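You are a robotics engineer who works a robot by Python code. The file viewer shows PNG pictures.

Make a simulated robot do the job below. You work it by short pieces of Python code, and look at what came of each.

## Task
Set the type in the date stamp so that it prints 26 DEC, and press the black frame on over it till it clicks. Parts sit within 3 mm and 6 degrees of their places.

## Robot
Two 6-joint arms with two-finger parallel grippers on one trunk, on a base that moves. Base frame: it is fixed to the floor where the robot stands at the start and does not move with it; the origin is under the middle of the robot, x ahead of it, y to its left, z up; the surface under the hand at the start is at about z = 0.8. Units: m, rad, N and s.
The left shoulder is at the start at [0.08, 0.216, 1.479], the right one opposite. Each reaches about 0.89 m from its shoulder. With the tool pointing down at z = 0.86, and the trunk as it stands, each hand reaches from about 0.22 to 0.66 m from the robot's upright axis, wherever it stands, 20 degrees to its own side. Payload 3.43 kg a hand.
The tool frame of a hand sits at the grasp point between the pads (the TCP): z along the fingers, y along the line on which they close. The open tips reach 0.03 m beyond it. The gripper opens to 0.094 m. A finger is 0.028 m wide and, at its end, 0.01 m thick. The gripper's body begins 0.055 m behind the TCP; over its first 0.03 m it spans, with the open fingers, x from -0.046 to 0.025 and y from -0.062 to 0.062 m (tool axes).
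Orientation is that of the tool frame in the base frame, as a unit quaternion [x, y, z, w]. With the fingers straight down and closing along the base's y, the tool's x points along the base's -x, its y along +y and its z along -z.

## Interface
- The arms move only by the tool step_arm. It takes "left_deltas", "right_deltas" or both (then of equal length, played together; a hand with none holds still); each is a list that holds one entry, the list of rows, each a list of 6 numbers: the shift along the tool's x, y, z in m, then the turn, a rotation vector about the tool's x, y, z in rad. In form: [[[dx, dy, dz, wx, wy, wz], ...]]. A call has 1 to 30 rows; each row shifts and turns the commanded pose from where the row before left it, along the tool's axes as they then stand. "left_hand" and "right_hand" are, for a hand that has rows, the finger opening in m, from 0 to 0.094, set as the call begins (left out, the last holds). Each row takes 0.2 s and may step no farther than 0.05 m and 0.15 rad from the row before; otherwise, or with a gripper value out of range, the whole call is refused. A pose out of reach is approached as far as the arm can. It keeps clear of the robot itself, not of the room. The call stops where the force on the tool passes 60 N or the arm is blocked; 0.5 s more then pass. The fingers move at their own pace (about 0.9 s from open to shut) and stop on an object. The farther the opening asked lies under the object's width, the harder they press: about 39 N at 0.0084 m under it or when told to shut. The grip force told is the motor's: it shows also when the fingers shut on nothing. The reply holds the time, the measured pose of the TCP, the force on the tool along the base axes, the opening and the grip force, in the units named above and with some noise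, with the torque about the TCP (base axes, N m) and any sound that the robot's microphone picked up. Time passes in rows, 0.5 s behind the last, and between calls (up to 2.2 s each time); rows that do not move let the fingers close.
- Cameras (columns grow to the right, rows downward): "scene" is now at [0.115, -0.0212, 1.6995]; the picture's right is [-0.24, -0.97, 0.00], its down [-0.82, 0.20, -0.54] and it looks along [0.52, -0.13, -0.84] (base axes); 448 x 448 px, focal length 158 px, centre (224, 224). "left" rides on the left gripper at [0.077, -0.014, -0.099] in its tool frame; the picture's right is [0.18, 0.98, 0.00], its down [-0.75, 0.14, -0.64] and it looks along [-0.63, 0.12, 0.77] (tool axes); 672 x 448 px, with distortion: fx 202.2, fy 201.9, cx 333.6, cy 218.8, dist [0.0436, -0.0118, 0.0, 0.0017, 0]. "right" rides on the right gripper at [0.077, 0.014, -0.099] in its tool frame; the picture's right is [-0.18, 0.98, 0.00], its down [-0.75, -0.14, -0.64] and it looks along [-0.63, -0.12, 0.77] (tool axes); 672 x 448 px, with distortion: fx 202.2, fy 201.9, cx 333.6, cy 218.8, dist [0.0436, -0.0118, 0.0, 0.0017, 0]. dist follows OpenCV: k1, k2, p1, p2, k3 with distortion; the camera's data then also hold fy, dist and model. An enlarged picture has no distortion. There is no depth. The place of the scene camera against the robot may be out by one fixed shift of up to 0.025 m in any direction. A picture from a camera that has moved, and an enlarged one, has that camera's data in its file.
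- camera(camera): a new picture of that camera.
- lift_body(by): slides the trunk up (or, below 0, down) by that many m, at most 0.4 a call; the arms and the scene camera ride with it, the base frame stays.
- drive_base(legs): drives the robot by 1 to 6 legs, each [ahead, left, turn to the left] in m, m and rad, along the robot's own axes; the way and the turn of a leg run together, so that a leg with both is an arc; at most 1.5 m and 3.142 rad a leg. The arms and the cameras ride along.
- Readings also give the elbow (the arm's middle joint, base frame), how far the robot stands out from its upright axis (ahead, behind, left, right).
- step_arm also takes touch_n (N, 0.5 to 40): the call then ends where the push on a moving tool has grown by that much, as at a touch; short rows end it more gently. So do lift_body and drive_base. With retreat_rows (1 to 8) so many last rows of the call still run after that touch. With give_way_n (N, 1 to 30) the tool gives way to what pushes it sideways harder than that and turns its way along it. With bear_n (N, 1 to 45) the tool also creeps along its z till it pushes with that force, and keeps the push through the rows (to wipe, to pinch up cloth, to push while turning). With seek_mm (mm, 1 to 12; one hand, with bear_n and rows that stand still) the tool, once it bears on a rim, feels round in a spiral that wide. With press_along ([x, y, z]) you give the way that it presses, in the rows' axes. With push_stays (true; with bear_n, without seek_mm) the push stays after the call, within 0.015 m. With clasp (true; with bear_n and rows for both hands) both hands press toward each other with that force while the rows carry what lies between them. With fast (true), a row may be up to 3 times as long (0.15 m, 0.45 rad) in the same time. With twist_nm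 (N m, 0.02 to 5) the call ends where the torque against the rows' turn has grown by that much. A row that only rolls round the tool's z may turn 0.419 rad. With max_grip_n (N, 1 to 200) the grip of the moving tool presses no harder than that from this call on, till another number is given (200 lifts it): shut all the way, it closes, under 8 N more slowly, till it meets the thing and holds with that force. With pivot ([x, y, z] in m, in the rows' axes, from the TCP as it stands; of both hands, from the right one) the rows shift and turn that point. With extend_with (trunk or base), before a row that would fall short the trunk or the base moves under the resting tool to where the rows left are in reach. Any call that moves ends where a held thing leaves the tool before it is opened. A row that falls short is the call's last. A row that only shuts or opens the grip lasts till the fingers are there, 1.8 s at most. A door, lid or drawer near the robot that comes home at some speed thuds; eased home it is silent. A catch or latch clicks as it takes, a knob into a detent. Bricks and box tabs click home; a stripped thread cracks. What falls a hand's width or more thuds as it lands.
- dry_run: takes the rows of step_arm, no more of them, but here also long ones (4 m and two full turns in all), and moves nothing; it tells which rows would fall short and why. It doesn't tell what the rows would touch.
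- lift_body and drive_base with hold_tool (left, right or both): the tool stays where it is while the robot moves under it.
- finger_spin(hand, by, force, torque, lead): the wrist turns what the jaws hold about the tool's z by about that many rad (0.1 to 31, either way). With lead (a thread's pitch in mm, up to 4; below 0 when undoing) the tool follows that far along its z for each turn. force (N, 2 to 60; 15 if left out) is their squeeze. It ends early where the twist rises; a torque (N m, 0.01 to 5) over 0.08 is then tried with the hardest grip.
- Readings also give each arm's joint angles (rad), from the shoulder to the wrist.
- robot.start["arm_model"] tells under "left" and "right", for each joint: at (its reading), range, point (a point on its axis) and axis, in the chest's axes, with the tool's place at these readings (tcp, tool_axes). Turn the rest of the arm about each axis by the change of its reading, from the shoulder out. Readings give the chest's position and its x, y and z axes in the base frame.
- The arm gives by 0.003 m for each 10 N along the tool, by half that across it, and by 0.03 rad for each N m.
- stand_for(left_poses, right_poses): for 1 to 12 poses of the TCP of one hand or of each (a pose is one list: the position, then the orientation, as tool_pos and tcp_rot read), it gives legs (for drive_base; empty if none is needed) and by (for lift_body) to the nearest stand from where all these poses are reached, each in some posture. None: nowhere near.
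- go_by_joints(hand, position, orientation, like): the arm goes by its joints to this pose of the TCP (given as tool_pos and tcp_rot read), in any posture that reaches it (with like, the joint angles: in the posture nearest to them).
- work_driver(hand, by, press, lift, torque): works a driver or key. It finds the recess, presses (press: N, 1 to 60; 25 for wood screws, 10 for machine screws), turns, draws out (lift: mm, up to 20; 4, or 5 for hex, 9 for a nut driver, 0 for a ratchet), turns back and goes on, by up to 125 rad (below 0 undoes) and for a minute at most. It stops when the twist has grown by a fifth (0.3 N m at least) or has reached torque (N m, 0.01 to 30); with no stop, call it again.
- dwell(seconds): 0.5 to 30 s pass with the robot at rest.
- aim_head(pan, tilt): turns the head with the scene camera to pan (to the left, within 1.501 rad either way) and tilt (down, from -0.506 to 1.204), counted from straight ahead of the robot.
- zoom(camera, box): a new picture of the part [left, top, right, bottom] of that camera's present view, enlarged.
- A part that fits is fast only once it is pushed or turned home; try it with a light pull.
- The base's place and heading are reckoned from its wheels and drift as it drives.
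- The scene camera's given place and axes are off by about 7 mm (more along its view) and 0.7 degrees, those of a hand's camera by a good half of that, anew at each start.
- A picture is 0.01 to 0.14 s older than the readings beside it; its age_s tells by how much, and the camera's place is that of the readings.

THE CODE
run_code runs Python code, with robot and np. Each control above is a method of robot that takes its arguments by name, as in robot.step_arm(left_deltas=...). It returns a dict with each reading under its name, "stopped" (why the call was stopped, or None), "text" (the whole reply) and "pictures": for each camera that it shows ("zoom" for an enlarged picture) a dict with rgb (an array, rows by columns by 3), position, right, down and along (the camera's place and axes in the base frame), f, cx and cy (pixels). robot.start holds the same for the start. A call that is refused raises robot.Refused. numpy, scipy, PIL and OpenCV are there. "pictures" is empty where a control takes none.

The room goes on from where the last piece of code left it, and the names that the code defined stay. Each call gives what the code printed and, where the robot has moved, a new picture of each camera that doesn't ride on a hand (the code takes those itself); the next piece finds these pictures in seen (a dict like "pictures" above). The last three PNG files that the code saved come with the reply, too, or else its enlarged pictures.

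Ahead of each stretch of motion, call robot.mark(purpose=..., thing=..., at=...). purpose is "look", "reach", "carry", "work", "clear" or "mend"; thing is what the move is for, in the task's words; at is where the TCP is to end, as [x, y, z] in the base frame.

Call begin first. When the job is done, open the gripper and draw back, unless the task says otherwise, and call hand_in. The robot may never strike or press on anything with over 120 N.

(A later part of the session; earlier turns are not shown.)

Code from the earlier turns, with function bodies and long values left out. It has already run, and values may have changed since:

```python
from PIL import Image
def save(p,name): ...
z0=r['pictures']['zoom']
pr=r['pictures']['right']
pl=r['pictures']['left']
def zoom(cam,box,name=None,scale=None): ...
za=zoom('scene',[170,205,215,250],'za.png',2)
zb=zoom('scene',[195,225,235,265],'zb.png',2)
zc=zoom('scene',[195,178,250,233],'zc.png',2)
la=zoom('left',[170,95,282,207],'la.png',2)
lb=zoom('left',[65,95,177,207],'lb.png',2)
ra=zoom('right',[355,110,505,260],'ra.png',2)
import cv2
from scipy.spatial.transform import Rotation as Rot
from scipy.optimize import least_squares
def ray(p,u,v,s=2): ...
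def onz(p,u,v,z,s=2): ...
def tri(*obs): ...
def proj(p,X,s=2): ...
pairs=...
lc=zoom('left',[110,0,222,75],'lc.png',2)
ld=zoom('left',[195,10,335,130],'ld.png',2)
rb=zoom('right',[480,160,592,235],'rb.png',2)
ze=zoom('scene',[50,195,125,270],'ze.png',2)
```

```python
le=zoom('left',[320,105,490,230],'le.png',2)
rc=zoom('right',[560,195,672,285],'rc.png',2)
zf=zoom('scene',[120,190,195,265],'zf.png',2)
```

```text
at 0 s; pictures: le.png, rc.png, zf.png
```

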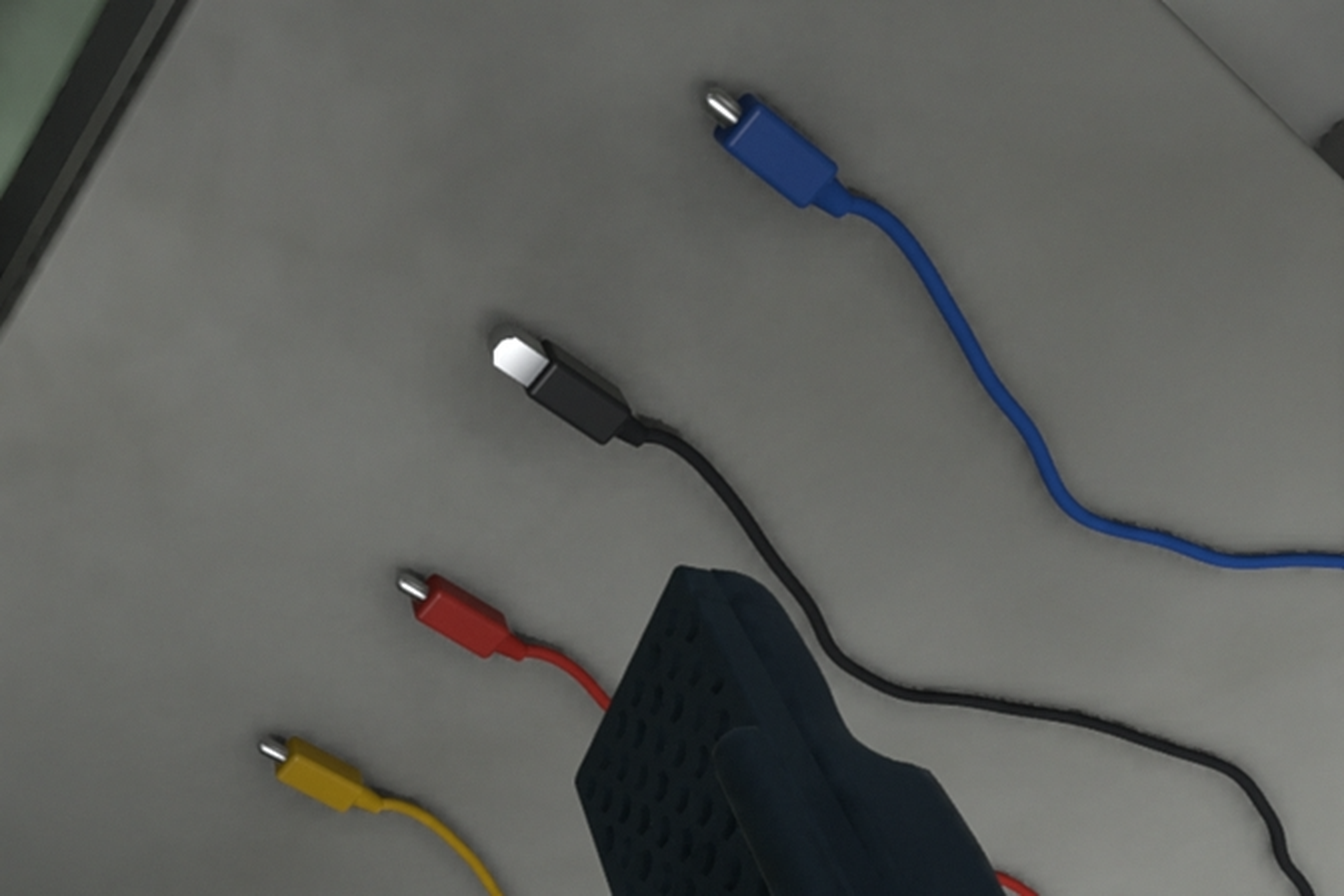

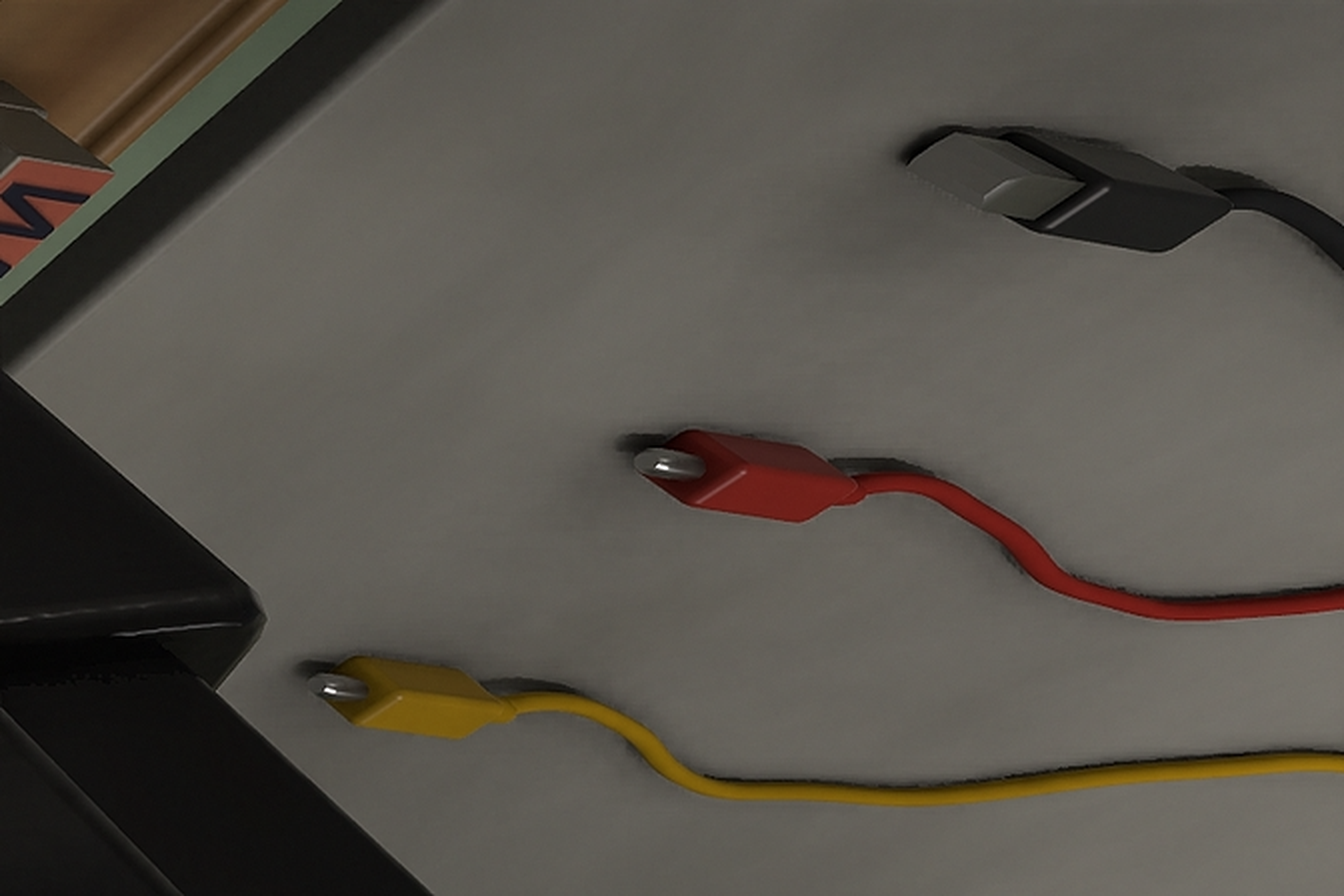

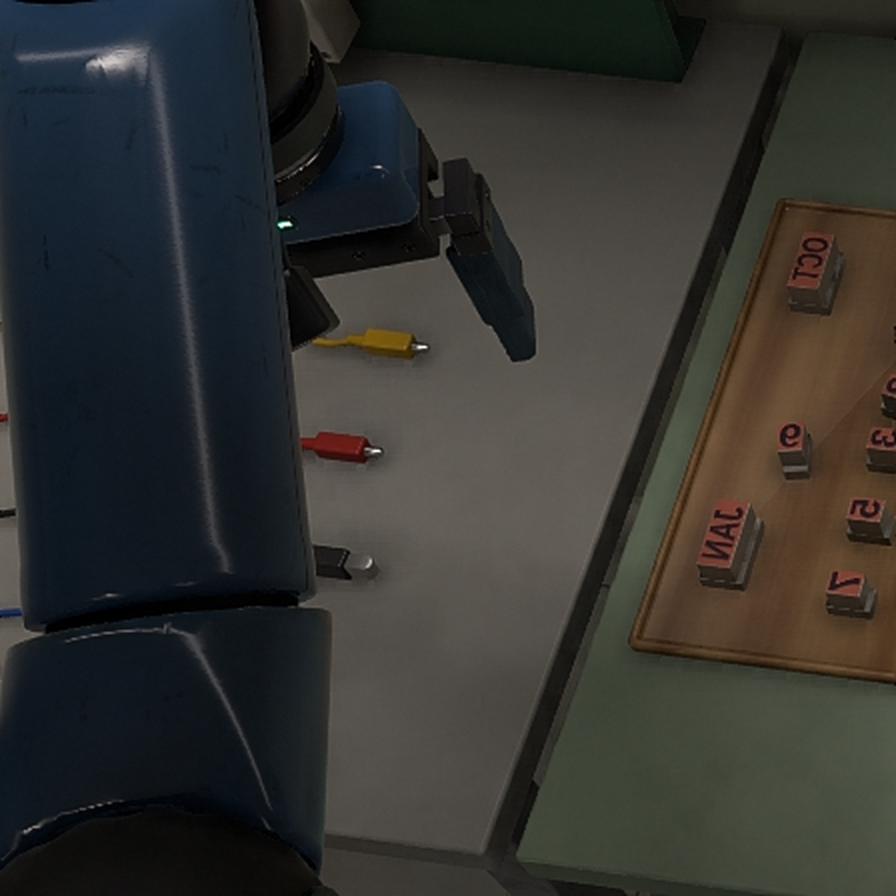

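```python
for p in (z0,za,zb,zc,ze,zf): p['cam']='scene'
for p in (la,lb,lc,ld,le,pl): p['cam']='left'
for p in (ra,rb,rc,pr): p['cam']='right'
_zoom=zoom
def zoom(cam,box,name=None,scale=2):
    p=_zoom(cam,box,name,scale); p['cam']=cam; return p
CAL={c:np.zeros(6) for c in ('scene','left','right')}
def corr(p,cal=None):
    c=(cal or CAL)[p['cam']]
    R=np.stack([p['right'],p['down'],p['along']],1)
    U,_,Vt=np.linalg.svd(R);R=U@Vt
    q=dict(p); q['position']=np.array(p['position'])+R@c[:3]
    R2=R@Rot.from_rotvec(c[3:]).as_matrix()
    q['right'],q['down'],q['along']=R2.T
    return q
OBS={}
def add(n,*o): OBS.setdefault(n,[]).extend(o)
for k,(a,b) in pairs.items(): add(k,(za,*a),(la,*b))
for k,(a,b) in {'hL':((298,569),(868,521)),'hR':((485,553),(456,412)),'dn':((396,588),(644,407)),'df':((389,534),(684,527))}.items(): add(k,(zc,*a),(lb,*b))
add('7a',(za,381,691),(ld,465,419),(rb,523,506))
add('7b',(za,439,695),(ld,364,353),(rb,403,486))
add('7c',(za,449,656),(ld,346,432))
add('7d',(za,391,652),(ld,445,495),(rb,451,587))
add('Ja',(za,166,639),(ld,818,697),(rb,945,627))
add('Jb',(za,220,644),(ld,734,643),(rb,834,607))
add('Jc',(za,254,538),(ld,661,828))
add('Jd',(za,203,534),(ld,742,874))
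add('red',(zf,383,452),(le,399,577),(rc,637,461))
add('yel',(zf,430,348),(le,260,742),(rc,310,684))
add('scrL',(zb,113,458),(lc,990,138))
add('plFL',(zb,190,326),(lc,815,520))
add('tabNL',(zb,72,497),(lc,1128,82),(rb,136,118))
add('scrR',(zb,740,540),(ra,315,281))
add('plNR',(zb,673,688),(ra,428,99))
add('plNL',(zb,125,617),(ra,1025,219))
add('tabNR',(zb,769,587),(ra,289,223))
add('stFR',(zb,602,300),(ra,551,600))
add('stNL',(zb,217,397),(rb,293,408))
add('hoNL',(zb,200,428),(rb,296,314))
SAMEZ=[[k for k in OBS if k[0] in '267JD'],['hL','hR','dn','df'],['scrL','scrR'],['plFL','plNR','plNL'],['tabNL','tabNR'],['stFR','stNL'],['red','yel']]
PRI={'scene':np.array([.015]*3+[.012]*3),'left':np.array([.003]*3+[.006]*3),'right':np.array([.003]*3+[.006]*3)}
def bundle(extra=None):
    global CAL,PTS
    names=list(OBS); cams=list(CAL)
    x0=np.concatenate([CAL[c] for c in cams]+[tri(*[(corr(o[0]),o[1],o[2]) for o in OBS[n]])[0] for n in names])
    pics={id(o[0]):o[0] for n in names for o in OBS[n]}
    def f(x,det=False):
        cal={c:x[6*i:6*i+6] for i,c in enumerate(cams)}; P=dict(zip(names,x[18:].reshape(-1,3)))
        cp={k:corr(p,cal) for k,p in pics.items()}
        r=[cal[c]/PRI[c] for c in cams]; D={}
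        for n in names:
            for o in OBS[n]:
                e=proj(cp[id(o[0])],P[n])-np.array(o[1:3]); r.append(e/2.0); D.setdefault(n,[]).append(np.round(e,1).tolist())
        for g in SAMEZ:
            z=np.array([P[k][2] for k in g]); r.append((z-z.mean())/0.0003)
        if extra: r.append(extra(P,cal))
        return (cal,P,D) if det else np.concatenate(r)
    s=least_squares(f,x0,loss='soft_l1',x_scale=0.001)
    CAL,PTS,D=f(s.x,True)
    cov=np.linalg.inv(s.jac.T@s.jac); sd=np.sqrt(np.diag(cov))
    for i,c in enumerate(cams): print(c,CAL[c],sd[6*i:6*i+6])
    for i,n in enumerate(names): print(n,PTS[n],sd[18+3*i:21+3*i],D[n])
bundle()
```

```text
scene [ 0.011   0.0088 -0.0032  0.002   0.0114 -0.0073] [0.0064 0.0047 0.0074 0.0045 0.0067 0.005 ]
left [ 0.0014 -0.0011 -0.0027 -0.0007 -0.0021 -0.0029] [0.0031 0.0029 0.0039 0.0046 0.0051 0.0048]
right [-0.0001  0.0018  0.004   0.0064 -0.0027  0.0088] [0.0028 0.003  0.004  0.0048 0.0049 0.0052]
DEC1 [ 0.7113 -0.0061  0.8412] [0.0049 0.0029 0.0053] [[-3.8, -1.0], [-1.0, -0.5]]
DEC2 [0.727  0.0005 0.8412] [0.0051 0.0029 0.0053] [[-0.6, -9.3], [0.1, -1.5]]
DEC3 [ 0.7268 -0.0411  0.8413] [0.0051 0.0029 0.0053] [[-0.3, -0.6], [-0.1, -0.3]]
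DEC4 [ 0.7419 -0.035   0.8412] [0.0052 0.003  0.0053] [[-1.9, -3.8], [-0.5, -1.3]]
6a [0.6626 0.072  0.8413] [0.0045 0.003  0.0053] [[0.9, 5.2], [0.1, 1.2]]
6b [0.6606 0.0595 0.8413] [0.0045 0.0029 0.0053] [[1.2, 3.7], [0.2, 1.1]]
6c [0.6776 0.0566 0.8412] [0.0046 0.0029 0.0053] [[-0.9, -1.0], [-0.3, -0.5]]
6d [0.6795 0.069  0.8413] [0.0046 0.003  0.0053] [[-0.7, 0.9], [-0.6, 0.4]]
2a [0.6863 0.0139 0.8413] [0.0047 0.0028 0.0053] [[0.5, -0.3], [0.4, -0.2]]
2b [ 0.6768 -0.0006  0.8413] [0.0046 0.0028 0.0053] [[0.3, -0.3], [0.3, -0.2]]
2c [ 0.6868 -0.0075  0.8413] [0.0047 0.0028 0.0053] [[1.0, 3.4], [0.2, 1.1]]
2d [0.6971 0.0066 0.8413] [0.0048 0.0029 0.0053] [[2.1, 1.3], [0.7, 0.6]]
hL [ 0.7501 -0.1277  0.8202] [0.0055 0.0032 0.0057] [[0.1, 0.5], [-0.1, 0.3]]
hR [ 0.7395 -0.2068  0.8202] [0.0055 0.0036 0.0058] [[-0.1, 1.2], [-0.2, 0.5]]
dn [ 0.7306 -0.1658  0.8202] [0.0053 0.0034 0.0057] [[-0.1, 0.7], [-0.2, 0.4]]
df [ 0.7594 -0.1697  0.8203] [0.0056 0.0035 0.0057] [[0.4, 0.1], [0.2, 0.0]]
7a [0.573  0.0579 0.8412] [0.0038 0.0027 0.0052] [[0.6, -2.7], [0.3, -0.5], [0.2, -0.1]]
7b [0.5668 0.0419 0.8412] [0.0038 0.0027 0.0052] [[-1.9, -0.1], [-0.3, -0.5], [-0.2, 0.4]]
7c [0.5789 0.037  0.8412] [0.0039 0.0027 0.0053] [[-1.5, 1.0], [-0.9, 0.4]]
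7d [0.585  0.0533 0.8414] [0.0039 0.0027 0.0053] [[0.5, -1.3], [0.8, -0.2], [-0.2, -0.4]]
Ja [0.6051 0.1197 0.8413] [0.0041 0.0031 0.0053] [[-0.0, 0.7], [0.6, -0.4], [-0.3, 0.6]]
Jb [0.5988 0.104  0.8413] [0.004  0.003  0.0053] [[-0.0, 2.6], [0.8, -0.8], [-0.3, 1.8]]
Jc [0.6347 0.0895 0.8413] [0.0043 0.003  0.0053] [[1.1, -0.1], [0.6, -0.0]]
Jd [0.6405 0.1053 0.8412] [0.0043 0.0031 0.0053] [[-0.9, -1.4], [-0.2, -0.7]]
red [0.7286 0.2824 0.8162] [0.0056 0.0049 0.0062] [[1.0, -0.6], [-0.7, 1.0], [0.6, -0.8]]
yel [0.7928 0.2569 0.8162] [0.0063 0.0048 0.0062] [[0.0, -0.5], [0.4, -0.1], [-0.2, -0.2]]
scrL [0.5308 0.0013 0.8168] [0.0037 0.0026 0.0056] [[0.2, 0.1], [0.1, 0.0]]
plFL [ 0.5668 -0.0263  0.8148] [0.0039 0.0026 0.0055] [[1.0, -1.3], [0.5, -0.4]]
tabNL [0.5239 0.0146 0.8134] [0.0037 0.0026 0.0055] [[-1.7, -0.3], [-1.0, 0.8], [0.1, -1.8]]
scrR [ 0.4673 -0.1584  0.8168] [0.0036 0.0029 0.0056] [[0.7, -0.5], [0.6, -0.3]]
plNR [ 0.4315 -0.1305  0.8148] [0.0034 0.0028 0.0055] [[-0.1, 0.5], [-0.1, 0.3]]
plNL [0.4854 0.0057 0.8148] [0.0035 0.0026 0.0055] [[0.7, 0.2], [0.6, 0.5]]
tabNR [ 0.4535 -0.1629  0.8134] [0.0035 0.003  0.0055] [[0.6, 0.1], [0.5, 0.2]]
stFR [ 0.5007 -0.1276  0.9074] [0.0036 0.0027 0.0046] [[-1.4, 0.4], [-1.0, -0.0]]
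stNL [ 0.4973 -0.0296  0.9074] [0.0035 0.0025 0.0046] [[0.7, -0.7], [0.3, -0.1]]
hoNL [ 0.495  -0.0237  0.8965] [0.0034 0.0025 0.0046] [[-0.0, 0.5], [-0.0, 0.2]]
at 0 s; pictures: none, as the robot has not moved
```

```python
def ortho(p,c,z,half,res=0.0002,name=None,grid=0.01,ang=0):
    # top view: up = +x (turned by ang), left = +y
    hx,hy=(half,half) if np.isscalar(half) else half
    n=int(2*hx/res);m=int(2*hy/res)
    a=hx-(np.arange(n)+.5)*res; b=hy-(np.arange(m)+.5)*res
    A,B=np.meshgrid(a,b,indexing='ij')
    X=np.stack([c[0]+A*np.cos(ang)-B*np.sin(ang),c[1]+A*np.sin(ang)+B*np.cos(ang),np.full_like(A,z)],-1)
    uv=proj(corr(p),X,1)-0.5
    im=cv2.remap(np.asarray(p['rgb']).astype('uint8'),uv[...,0].astype('f4'),uv[...,1].astype('f4'),cv2.INTER_CUBIC)
    im=(255*(im/255.)**0.7).astype('uint8')
    if grid:
        ov=im.copy()
        for k in range(-int(hx/grid),int(hx/grid)+1):
            r=int(round((hx-k*grid)/res)); cv2.line(ov,(0,r),(m,r),(0,255,255) if k else (255,255,0),1)
        for k in range(-int(hy/grid),int(hy/grid)+1):
            r=int(round((hy-k*grid)/res)); cv2.line(ov,(r,0),(r,n),(0,255,255) if k else (255,255,0),1)
        im=cv2.addWeighted(im,.75,ov,.25,0)
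    if name: Image.fromarray(im).save(name)
    return im
ortho(la,(0.69,0.02),0.8413,0.08,name='o1.png')
ortho(zb,(0.5,-0.08),0.9074,0.07,name='o2.png')
ortho(lb,(0.745,-0.167),0.8202,0.07,name='o3.png')
Z=corr(zb)
for k,uv in {'inFL':(285,288),'inFR':(552,320),'inNL':(266,376),'inNR':(537,408),'oFL':(243,258),'oNR':(583,440)}.items(): print(k,onz(Z,*uv,0.9074))
L=corr(lb)
for k,uv in {'oNR':(394,320),'oFR':(465,486),'oNL':(874,444),'oFL':(913,599),'iNR':(472,380),'iFR':(504,460),'iNL':(831,473),'iFL':(850,549)}.items(): print(k,onz(L,*uv,0.8202))
print(robot.start['arm_model'])
```

```text
inFL [ 0.5228 -0.0514  0.9074]
inFR [ 0.4982 -0.1145  0.9074]
inNL [ 0.4999 -0.0422  0.9074]
inNR [ 0.4755 -0.1053  0.9074]
oFL [ 0.5337 -0.0427  0.9074]
oNR [ 0.4644 -0.1143  0.9074]
oNR [ 0.7199 -0.209   0.8202]
oFR [ 0.7579 -0.2139  0.8202]
oNL [ 0.7302 -0.1195  0.8202]
oFL [ 0.7693 -0.1248  0.8202]
iNR [ 0.7309 -0.1995  0.8202]
iFR [ 0.7495 -0.202   0.8202]
iNL [ 0.7393 -0.1315  0.8202]
iFL [ 0.7583 -0.1344  0.8202]
{'left': {'at': [-0.04328, 0.55571, 0.0, 1.42558, 0.0, -1.98147, 0.04328], 'range': [[-1.8675, 1.8675], [-1.15192, 2.16421], [0.0, 0.0], [0.03491, 2.56563], [-2.86234, 2.86234], [-2.00713, 2.00713], [-3.00197, 3.00197]], 'point': [[0.0796, 0.2156, 0.1021], [0.0797, 0.2156, 0.0002], [0.137, 0.2131, -0.0921], [0.3022, 0.206, -0.2881], [0.41, 0.2013, -0.2814], [0.6078, 0.1927, -0.1952], [0.6078, 0.1927, -0.2652]], 'axis': [[-0.0002, 0.0, 1.0], [-0.0433, -0.9991, 0.0], [0.0, 0.0, 0.0], [-0.0433, -0.9991, 0.0], [-0.916, 0.0397, -0.3993], [-0.0433, -0.9991, -0.0001], [-0.0001, 0.0, 1.0]], 'slides': [False, False, False, False, False, False, False], 'tcp': [0.6078, 0.1927, -0.4002], 'tool_axes': [[-1.0, 0.0, -0.0001], [0.0, 1.0, 0.0], [0.0001, 0.0, -1.0]]}, 'right': {'at':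 [-0.04747, -0.02356, 0.0, 1.99317, 0.0, -1.96943, 0.0473], 'range': [[-1.8675, 1.8675], [-1.15192, 2.16421], [0.0, 0.0], [0.03491, 2.56563], [-2.86234, 2.86234], [-2.00713, 2.00713], [-3.00197, 3.00197]], 'point': [[0.0796, -0.2156, 0.1021], [0.0797, -0.2156, 0.0002], [0.0771, -0.2157, -0.1085], [0.1082, -0.2143, -0.363], [0.2161, -0.2092, -0.3576], [0.4148, -0.1997, -0.2737], [0.4148, -0.1997, -0.3437]], 'axis': [[0.0002, 0.0, -1.0], [0.0474, -0.9989, 0.0], [0.0, 0.0, 0.0], [0.0474, -0.9989, 0.0], [0.9204, 0.0437, 0.3885], [0.0473, -0.9989, 0.0001], [0.0003, -0.0001, -1.0]], 'slides': [False, False, False, False, False, False, False], 'tcp': [0.4149, -0.1997, -0.4787], 'tool_axes': [[-1.0, 0.0, -0.0003], [0.0, 1.0, -0.0001], [0.0003, -0.0001, -1.0]]}}
at 0 s; pictures: o1.png, o2.png, o3.png
```

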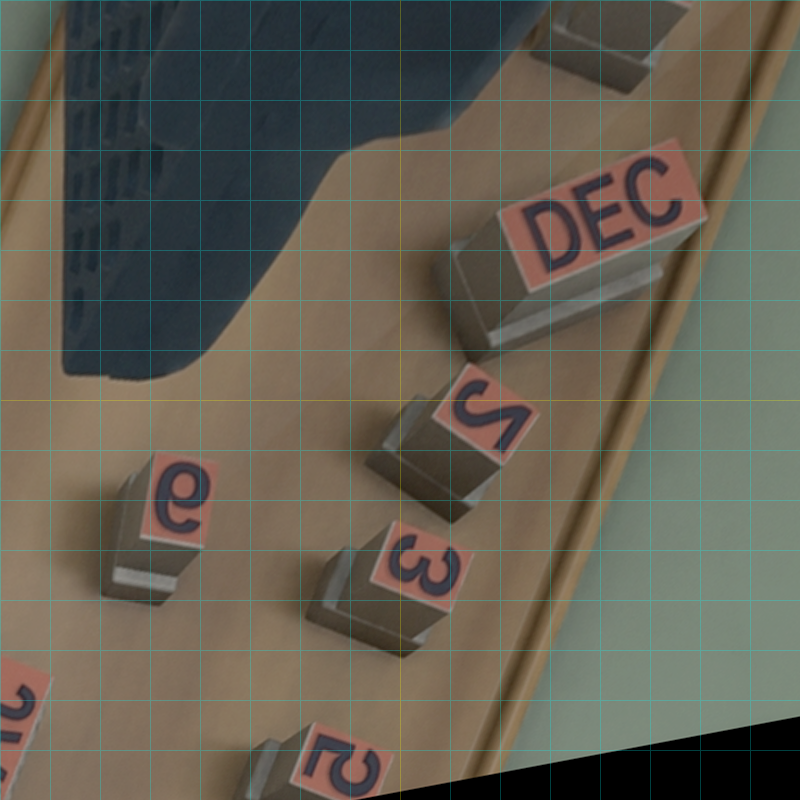

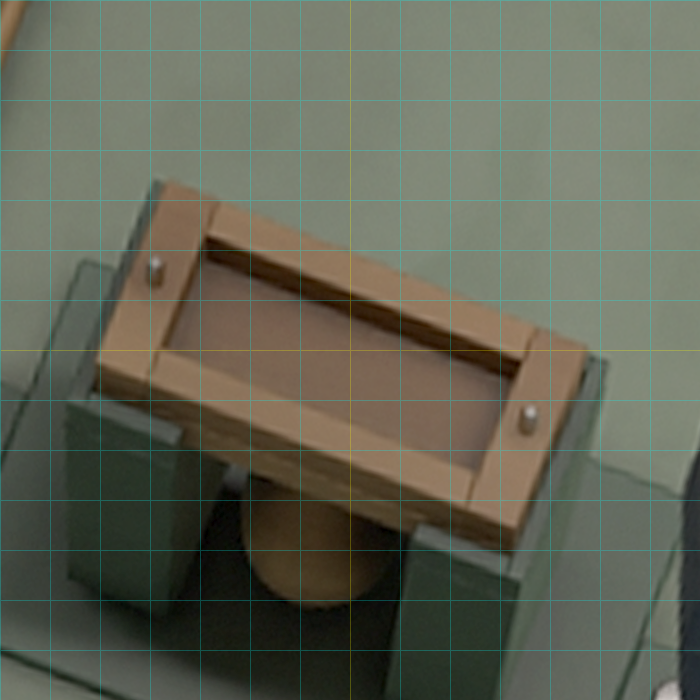

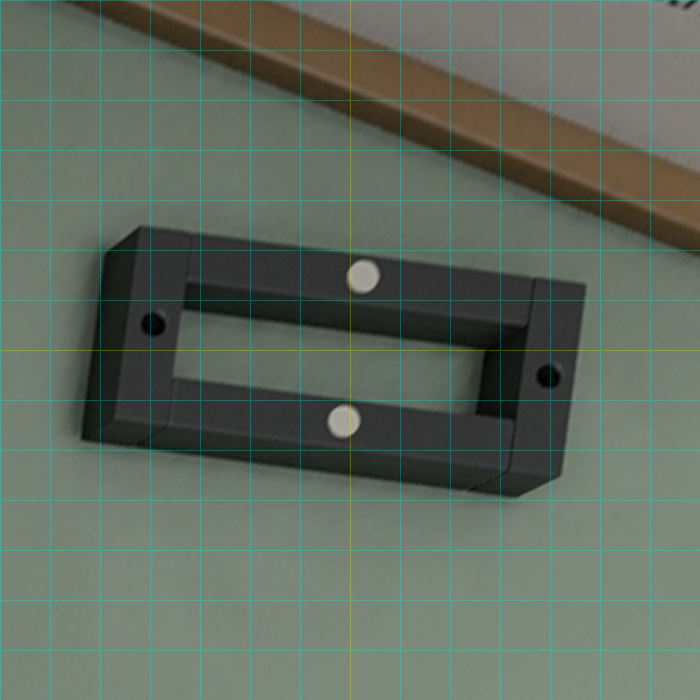

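```python
zg=zoom('scene',[140,230,290,380],None)
im=(255*(zg['rgb']/255.)**0.55).astype('uint8'); Image.fromarray(im).resize((896,896),Image.LANCZOS).save('zg.png')
def Rdown(yaw):  # yaw 0 = start orientation
    return Rot.from_euler('z',yaw)*Rot.from_quat([0,1,0,0])
D=np.deg2rad
def pose(p,yaw): return list(map(float,p))+list(map(float,Rdown(yaw).as_quat()))
for s in (0,180):
    poses=[pose((0.687,0.003,0.858),D(-34-s)),pose((0.67,0.064,0.858),D(80.5-s)),pose((0.727,-0.02,0.858),D(113.7-s)),pose((0.745,-0.167,0.843),D(82.5-s)),pose((0.5,-0.078,0.97),D(68.7-s)),pose((0.5,-0.078,0.935),D(68.7-s))]
    print(robot.stand_for(right_poses=poses)['text'])
Z=corr(z0)
for uv in [(15,355),(360,402)]:
    X=onz(Z,*uv,0.811,1); print(X, X[0]*.932-X[1]*.363, X[0]*.363+X[1]*.932)
rd=zoom('right',[190,130,520,300],'rd.png')
```

```text
legs: [[0.15, 0.075, 0.0], [0.0, 0.0, 0.262]]
by: 0.0
legs: [[0.15, 0.075, 0.0], [0.0, 0.0, 0.262]]
by: 0.0
[0.4793 0.2215 0.811 ] 0.3663112990908709 0.38045900616414463
[ 0.3001 -0.2313  0.811 ] 0.3636229902171514 -0.10666049939512277
at 0 s; pictures: scene, zg.png, rd.png
```

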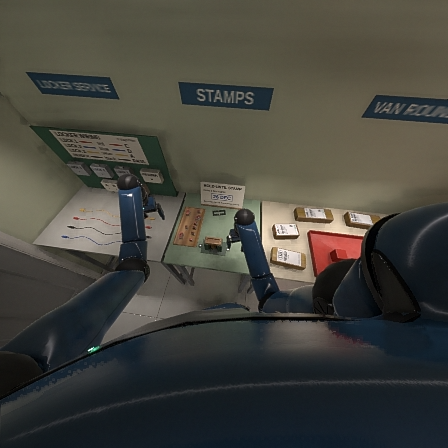

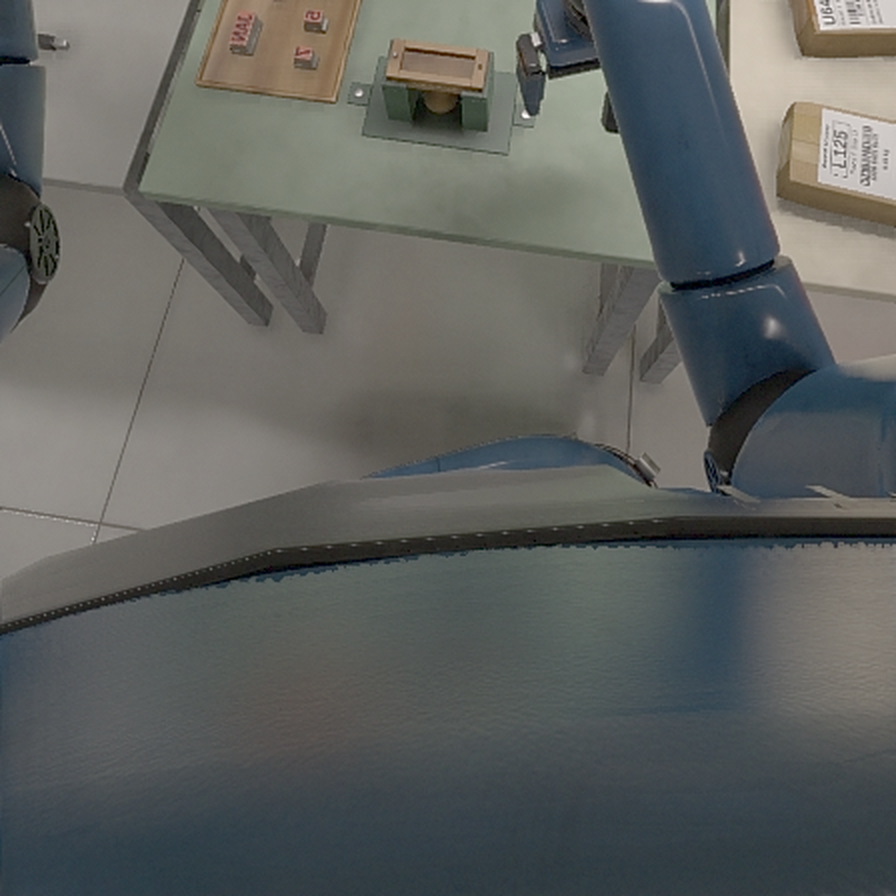

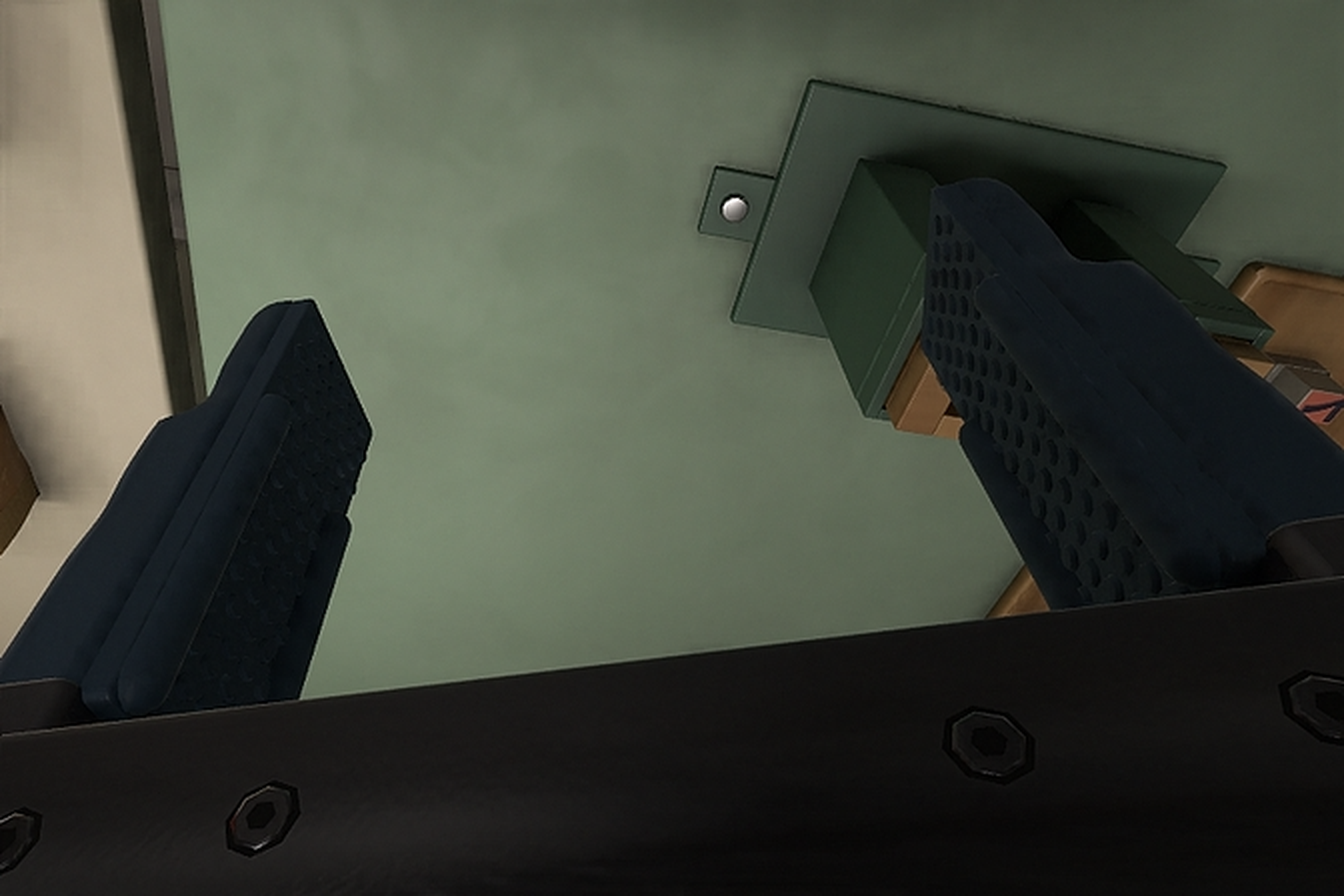

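```python
Z=corr(zg)
for uv in [(250,324),(268,325),(303,333),(325,334),(583,372),(604,375),(640,381),(662,383)]: print('leg',onz(Z,*uv,0.0))
for uv in [(365,476),(440,457),(510,437),(560,436),(610,447),(660,470)]: print('base',onz(Z,*uv,0.12),onz(Z,*uv,0.3))
Q=corr(rd); tp=np.array([0.4149,-0.1999,1.0])
for uv in [(313,300),(372,433),(932,188),(922,345)]:
    o,d=ray(Q,*uv); yy=tp[1]+(-0.047 if uv[0]<600 else 0.047)
    print('tip',onz(Q,*uv,0.97)-tp, onz(rd,*uv,0.97)-tp, o+d*(yy-o[1])/d[1]-tp)
AM=robot.start['arm_model']['right']
def fk(q):
    p=np.array(AM['tcp']);R=np.array(AM['tool_axes']).T
    for i in range(6,-1,-1):
        ax=np.array(AM['axis'][i])
        if not ax.any(): continue
        r=Rot.from_rotvec(ax/np.linalg.norm(ax)*(q[i]-AM['at'][i])).as_matrix(); c=np.array(AM['point'][i])
        p=c+r@(p-c);R=r@R
    return p,R
def ik(p,yaw,chest,head=0):
    Rz=Rot.from_euler('z',-head)
    pt=Rz.apply(np.array(p)-chest); Rt=(Rz*Rdown(yaw)).as_matrix()
    def f(x):
        q=np.insert(x,2,0); P,R=fk(q); return np.r_[P-pt,0.3*Rot.from_matrix(R@Rt.T).as_rotvec()]
    s=least_squares(f,[0,.4,1.2,0,-1.6,-(yaw-head)]); return s.x,np.linalg.norm(s.fun)
for ch in [(0.13,0.10,1.45),(0.12,0.08,1.44),(0.15,0.10,1.478)]:
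    print(ch)
    for p,y in [((0.687,0.003,0.858),-34),((0.67,0.064,0.858),80.5),((0.727,-0.02,0.858),113.7),((0.745,-0.167,0.843),82.5),((0.5,-0.078,0.975),68.7),((0.5,-0.078,0.935),68.7)]:
        print(p,*ik(p,D(y),np.array(ch)))
```

```text
leg [0.5421 0.2818 0.    ]
leg [0.5331 0.2521 0.    ]
leg [0.5057 0.1957 0.    ]
leg [0.4951 0.1596 0.    ]
leg [ 0.3311 -0.251   0.    ]
leg [ 0.3181 -0.2838  0.    ]
leg [ 0.2947 -0.3395  0.    ]
leg [ 0.2829 -0.3742  0.    ]
base [0.2559 0.1179 0.12  ] [0.2385 0.1011 0.3   ]
base [0.2535 0.0056 0.12  ] [0.2364 0.0015 0.3   ]
base [ 0.2543 -0.1023  0.12  ] [ 0.2371 -0.094   0.3   ]
base [ 0.2373 -0.1758  0.12  ] [ 0.2221 -0.1591  0.3   ]
base [ 0.2049 -0.2445  0.12  ] [ 0.1934 -0.22    0.3   ]
base [ 0.1578 -0.3074  0.12  ] [ 0.1516 -0.2757  0.3   ]
tip [-0.014  -0.0441 -0.03  ] [-0.0155 -0.0445 -0.03  ] [-0.0111 -0.047  -0.0363]
tip [ 0.0147 -0.0444 -0.03  ] [ 0.0139 -0.0446 -0.03  ] [ 0.0186 -0.047  -0.0357]
tip [-0.0137  0.057  -0.03  ] [-0.0163  0.0585 -0.03  ] [-0.0278  0.047   0.0001]
tip [ 0.015  0.057 -0.03 ] [ 0.013   0.0588 -0.03  ] [-0.0059  0.047   0.0001]
(0.13, 0.1, 1.45)
(0.687, 0.003, 0.858) [-0.2437  0.4147  1.0496  0.0002 -1.4645  0.8369] 1.2227901353528849e-11
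(0.67, 0.064, 0.858) [-0.3719  0.4231  1.0363  0.0002 -1.4596 -1.0332] 3.3390312664021923e-09
(0.727, -0.02, 0.858) [-0.1827  0.553   0.8211  0.0002 -1.3742 -1.8019] 3.903161263473825e-10
(0.745, -0.167, 0.843) [ 0.0958  0.648   0.6004  0.0001 -1.2485 -1.5358] 2.4598822570363745e-13
(0.5, -0.078, 0.975) [-0.1286 -0.1372  2.1218  0.0001 -1.9847 -1.0705] 1.675050240911147e-14
(0.5, -0.078, 0.935) [-0.1286 -0.1636  2.018   0.0001 -1.8545 -1.0705] 4.661264427659649e-15
(0.12, 0.08, 1.44)
(0.687, 0.003, 0.858) [-0.2772  0.4612  1.0073  0.0002 -1.4686  0.8705] 1.16734956727596e-10
(0.67, 0.064, 0.858) [-0.4013  0.4776  0.9805  0.0002 -1.4582 -1.0038] 1.8471532647898305e-08
(0.727, -0.02, 0.858) [-0.2158  0.6033  0.7657  0.0002 -1.3691 -1.7688] 5.821933337847306e-09
(0.745, -0.167, 0.843) [ 0.0576  0.674   0.5864  0.0001 -1.2604 -1.4976] 3.4505636169480876e-13
(0.5, -0.078, 0.975) [-0.1893 -0.0923  2.1105  0.0002 -2.0183 -1.0098] 3.550904264392576e-14
(0.5, -0.078, 0.935) [-0.1893 -0.1223  2.0105  0.0002 -1.8883 -1.0098] 7.165074032876007e-15
(0.15, 0.1, 1.478)
(0.687, 0.003, 0.858) [-0.2539  0.3709  1.0275  0.0002 -1.3984  0.8472] 8.955463412371489e-11
(0.67, 0.064, 0.858) [-0.3872  0.3823  1.0098  0.0002 -1.3922 -1.0179] 1.1490866639155222e-08
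(0.727, -0.02, 0.858) [-0.1899  0.5085  0.8044  0.0002 -1.313  -1.7947] 1.318203086585538e-09
(0.745, -0.167, 0.843) [ 0.0995  0.6097  0.5732  0.0001 -1.1829 -1.5395] 3.4655064855710845e-12
(0.5, -0.078, 0.975) [-0.138  -0.2128  2.1005  0.0001 -1.8878 -1.0611] 1.9926712979199497e-13
(0.5, -0.078, 0.935) [-0.138  -0.2283  1.9875  0.0002 -1.7593 -1.0611] 5.543506203637154e-14
at 0 s; pictures: none, as the robot has not moved
```

```python
f1=zoom('right',[215,165,327,240],'f1.png')
f2=zoom('right',[375,135,487,210],'f2.png')
f3=zoom('left',[225,130,435,270],'f3.png')
print(robot.start['right_tool_pos'],robot.start['right_tcp_rot'],robot.start['right_opening'])
r=robot.camera(camera='right'); print(r.keys()); print(r['pictures']['right']['position'])
```

```text
[0.4152, -0.1998, 1.0004] [0.0, 1.0, 0.0, 0.0] 0.0941
dict_keys(['stopped', 'text', 'taken', 'pictures'])
[ 0.3378 -0.1843  1.0989]
at 0 s; pictures: f1.png, f2.png, f3.png
```

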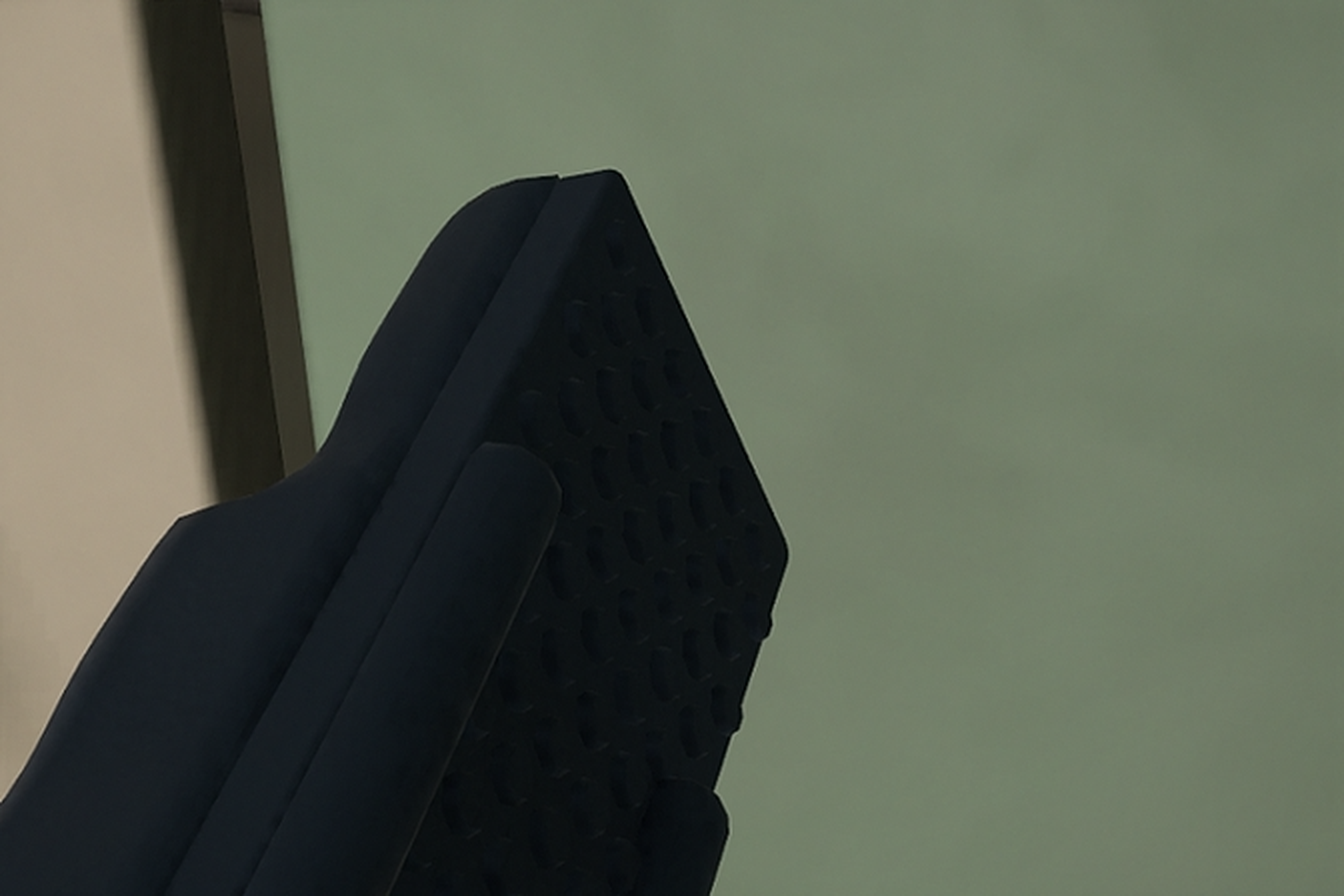

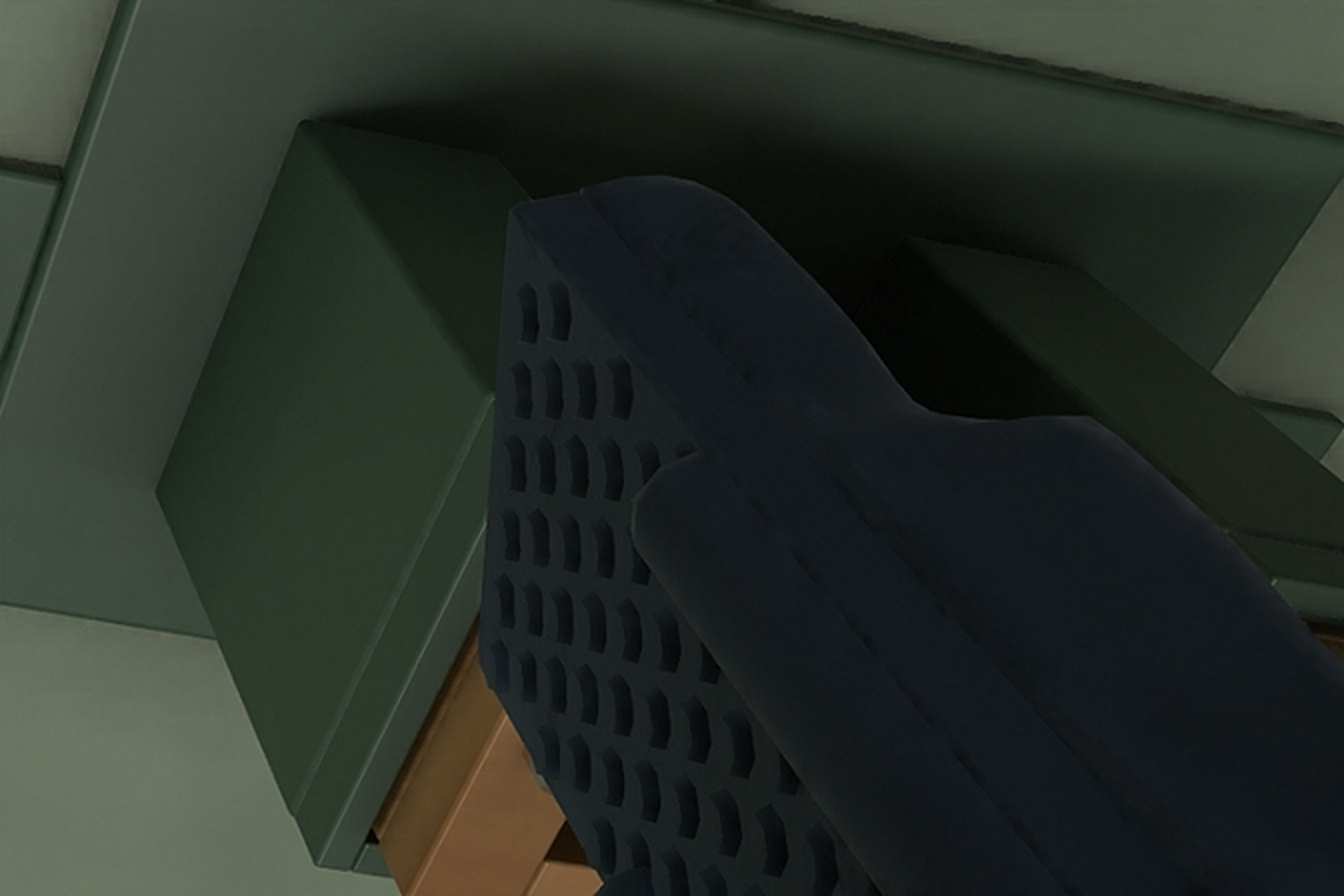

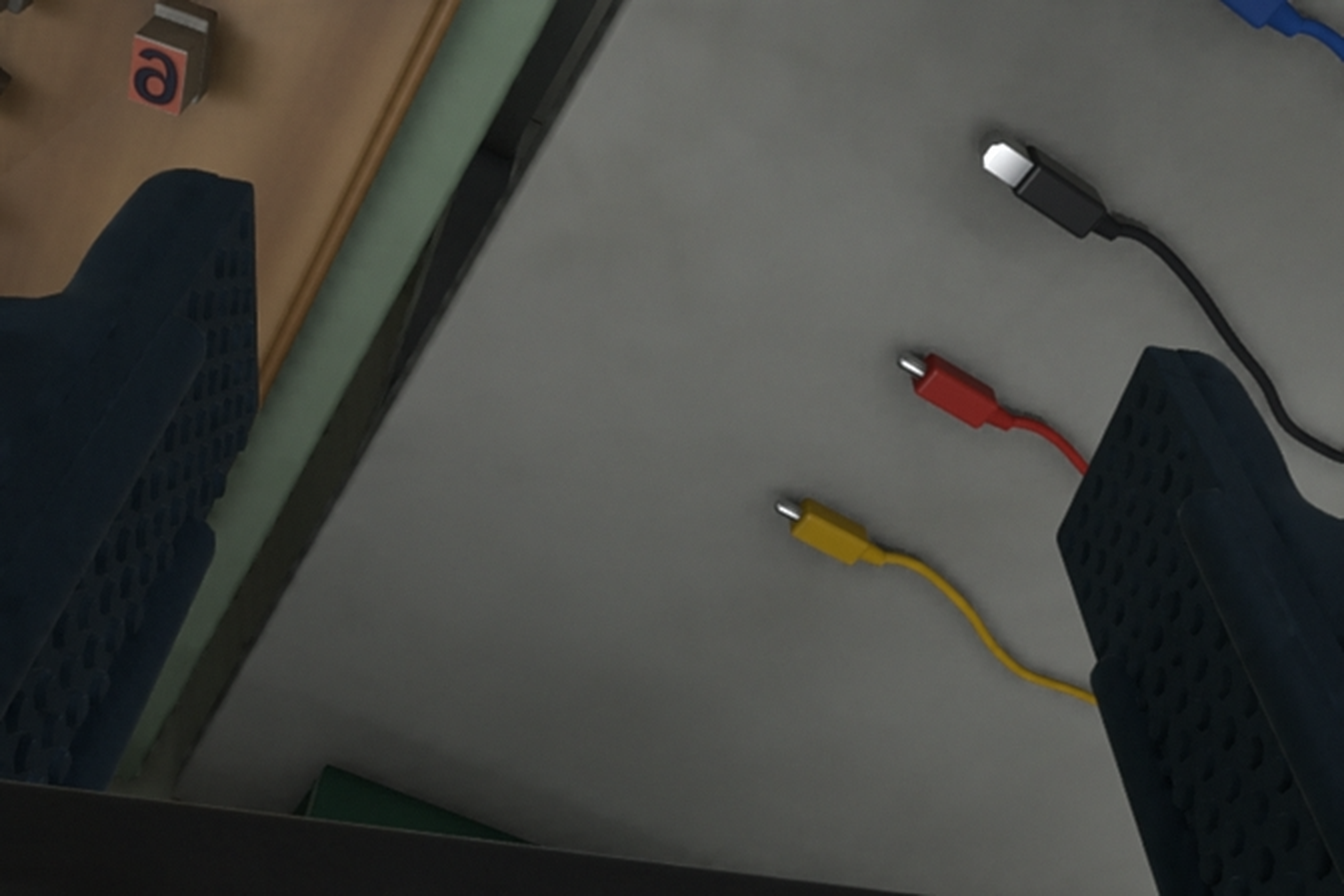

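```python
MOUNT={'right':np.array([0.077,0.014,-0.099]),'left':np.array([0.077,-0.014,-0.099])}
tpR=np.array([0.415,-0.1998,1.0002]); tpL=np.array([0.6075,0.1927,1.0785])
print(np.array(pr['position'])-tpR, np.array(pl['position'])-tpL)
TIPS=[(f1,(620,168),-1,-1,tpR),(f1,(791,553),1,-1,tpR),(f2,(509,205),-1,1,tpR),(f2,(478,660),1,1,tpR),
      (f3,(253,182),-1,-1,tpL),(f3,(260,408),1,-1,tpL),(f3,(1147,345),-1,1,tpL),(f3,(1056,540),1,1,tpL)]
for p,uv,sx,sy,tp in TIPS: print(p['cam'],onz(p,*uv,tp[2]-0.03)-tp, onz(corr(p),*uv,tp[2]-0.03)-tp)
def extra(P,cal):
    E=np.array([(onz(corr(p,cal),*uv,tp[2]-0.03)-tp)[:2]*[sx,sy] for p,uv,sx,sy,tp in TIPS])
    extra.m=E.mean(0)
    return ((E-E.mean(0))/0.0004).ravel()
bundle(extra); print(extra.m)
```

```text
[-0.0772  0.0155  0.0987] [-0.0762 -0.0145  0.0988]
right [-0.0161 -0.0443 -0.03  ] [-0.0146 -0.0439 -0.03  ]
right [ 0.0136 -0.0443 -0.03  ] [ 0.0144 -0.0441 -0.03  ]
right [-0.0165  0.0582 -0.03  ] [-0.014   0.0568 -0.03  ]
right [ 0.0128  0.0584 -0.03  ] [ 0.0148  0.0566 -0.03  ]
left [-0.0131 -0.0491 -0.03  ] [-0.0149 -0.049  -0.03  ]
left [ 0.0151 -0.0492 -0.03  ] [ 0.0136 -0.049  -0.03  ]
left [-0.0119  0.0496 -0.03  ] [-0.0139  0.0508 -0.03  ]
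left [ 0.0169  0.0496 -0.03  ] [ 0.0151  0.0509 -0.03  ]
scene [ 0.0159  0.0081 -0.0091  0.0034  0.0106 -0.0128] [0.0054 0.0037 0.0035 0.0041 0.0056 0.002 ]
left [ 0.0005 -0.0012 -0.0022 -0.0003 -0.0005 -0.009 ] [0.0007 0.0009 0.0037 0.0043 0.0038 0.0018]
right [-0.0068  0.0023  0.0063  0.0059  0.001   0.0043] [0.0005 0.0009 0.0036 0.0043 0.0029 0.0022]
DEC1 [ 0.715  -0.009   0.8372] [0.0027 0.001  0.0038] [[-3.6, -1.0], [-1.0, -0.5]]
DEC2 [ 0.7308 -0.0023  0.8373] [0.0028 0.0009 0.0038] [[-0.5, -9.2], [0.2, -1.5]]
DEC3 [ 0.7309 -0.0444  0.8373] [0.0027 0.001  0.0038] [[-0.0, -0.6], [0.1, -0.4]]
DEC4 [ 0.7462 -0.0382  0.8372] [0.0028 0.001  0.0038] [[-1.6, -3.8], [-0.4, -1.3]]
6a [0.6652 0.0698 0.8373] [0.0025 0.0008 0.0038] [[0.8, 5.3], [0.0, 1.2]]
6b [0.6632 0.0571 0.8373] [0.0025 0.0008 0.0038] [[1.1, 3.8], [0.2, 1.1]]
6c [0.6804 0.0542 0.8372] [0.0025 0.0008 0.0038] [[-1.0, -0.9], [-0.4, -0.5]]
6d [0.6823 0.0668 0.8373] [0.0025 0.0008 0.0038] [[-0.8, 0.9], [-0.7, 0.5]]
2a [0.6895 0.0111 0.8373] [0.0026 0.0008 0.0038] [[0.6, -0.3], [0.4, -0.2]]
2b [ 0.6801 -0.0036  0.8373] [0.0025 0.0008 0.0038] [[0.5, -0.3], [0.4, -0.2]]
2c [ 0.6902 -0.0107  0.8373] [0.0026 0.0009 0.0038] [[1.3, 3.4], [0.3, 1.1]]
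2d [0.7005 0.0037 0.8373] [0.0026 0.0009 0.0038] [[2.2, 1.3], [0.7, 0.7]]
hL [ 0.7548 -0.1318  0.8166] [0.003  0.0012 0.0041] [[-0.1, 0.4], [-0.1, 0.2]]
hR [ 0.7447 -0.212   0.8166] [0.003  0.0014 0.0041] [[0.0, 1.0], [-0.1, 0.5]]
dn [ 0.7354 -0.1704  0.8166] [0.0029 0.0012 0.0041] [[-0.2, 0.6], [-0.2, 0.3]]
df [ 0.7646 -0.1742  0.8166] [0.003  0.0013 0.0041] [[0.4, -0.0], [0.2, -0.1]]
7a [0.5747 0.055  0.8372] [0.0023 0.0006 0.0038] [[0.6, -2.7], [0.3, -0.5], [0.2, -0.1]]
7b [0.5685 0.0387 0.8372] [0.0023 0.0006 0.0038] [[-1.8, 0.0], [-0.2, -0.5], [-0.2, 0.4]]
7c [0.5808 0.0339 0.8372] [0.0023 0.0007 0.0038] [[-1.4, 1.0], [-0.9, 0.4]]
7d [0.5868 0.0504 0.8374] [0.0023 0.0006 0.0038] [[0.5, -1.2], [0.8, -0.3], [-0.3, -0.4]]
Ja [0.6067 0.1176 0.8373] [0.0023 0.0007 0.0038] [[-0.1, 0.7], [0.4, -0.4], [-0.2, 0.6]]
Jb [0.6005 0.1017 0.8373] [0.0023 0.0007 0.0038] [[-0.1, 2.7], [0.7, -0.8], [-0.3, 1.8]]
Jc [0.6368 0.0873 0.8373] [0.0024 0.0008 0.0038] [[0.9, -0.1], [0.6, 0.0]]
Jd [0.6426 0.1033 0.8372] [0.0024 0.0008 0.0038] [[-1.1, -1.4], [-0.3, -0.7]]
red [0.7304 0.2825 0.8121] [0.0031 0.0019 0.0045] [[0.8, -0.6], [-1.0, 1.2], [0.6, -0.9]]
yel [0.7954 0.2572 0.8122] [0.0034 0.0018 0.0045] [[-0.2, -0.3], [0.2, 0.1], [-0.2, -0.4]]
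scrL [ 0.5323 -0.0026  0.8128] [0.0023 0.0007 0.004 ] [[0.2, -0.0], [0.1, -0.0]]
plFL [ 0.5689 -0.0304  0.8107] [0.0023 0.0008 0.0039] [[1.3, -1.3], [0.6, -0.4]]
tabNL [0.5252 0.0108 0.8092] [0.0022 0.0007 0.0038] [[-1.5, -0.3], [-0.9, 0.7], [0.1, -1.6]]
scrR [ 0.469  -0.1643  0.8127] [0.0022 0.0006 0.004 ] [[0.5, -0.4], [0.5, -0.2]]
plNR [ 0.4327 -0.1364  0.8107] [0.0021 0.0006 0.0039] [[-0.2, 0.4], [-0.2, 0.3]]
plNL [0.4864 0.0016 0.8106] [0.0022 0.0008 0.0039] [[0.9, 0.2], [0.7, 0.5]]
tabNR [ 0.4552 -0.1689  0.8092] [0.0021 0.0006 0.0038] [[0.4, 0.2], [0.3, 0.2]]
stFR [ 0.5028 -0.1328  0.9039] [0.0023 0.0006 0.0036] [[-1.5, 0.4], [-1.1, 0.0]]
stNL [ 0.4988 -0.0337  0.9038] [0.0022 0.0008 0.0036] [[0.7, -0.8], [0.3, -0.1]]
hoNL [ 0.4964 -0.0278  0.8929] [0.0022 0.0008 0.0036] [[-0.0, 0.4], [-0.0, 0.1]]
[0.0143 0.0498]
at 0 s; pictures: none, as the robot has not moved
```

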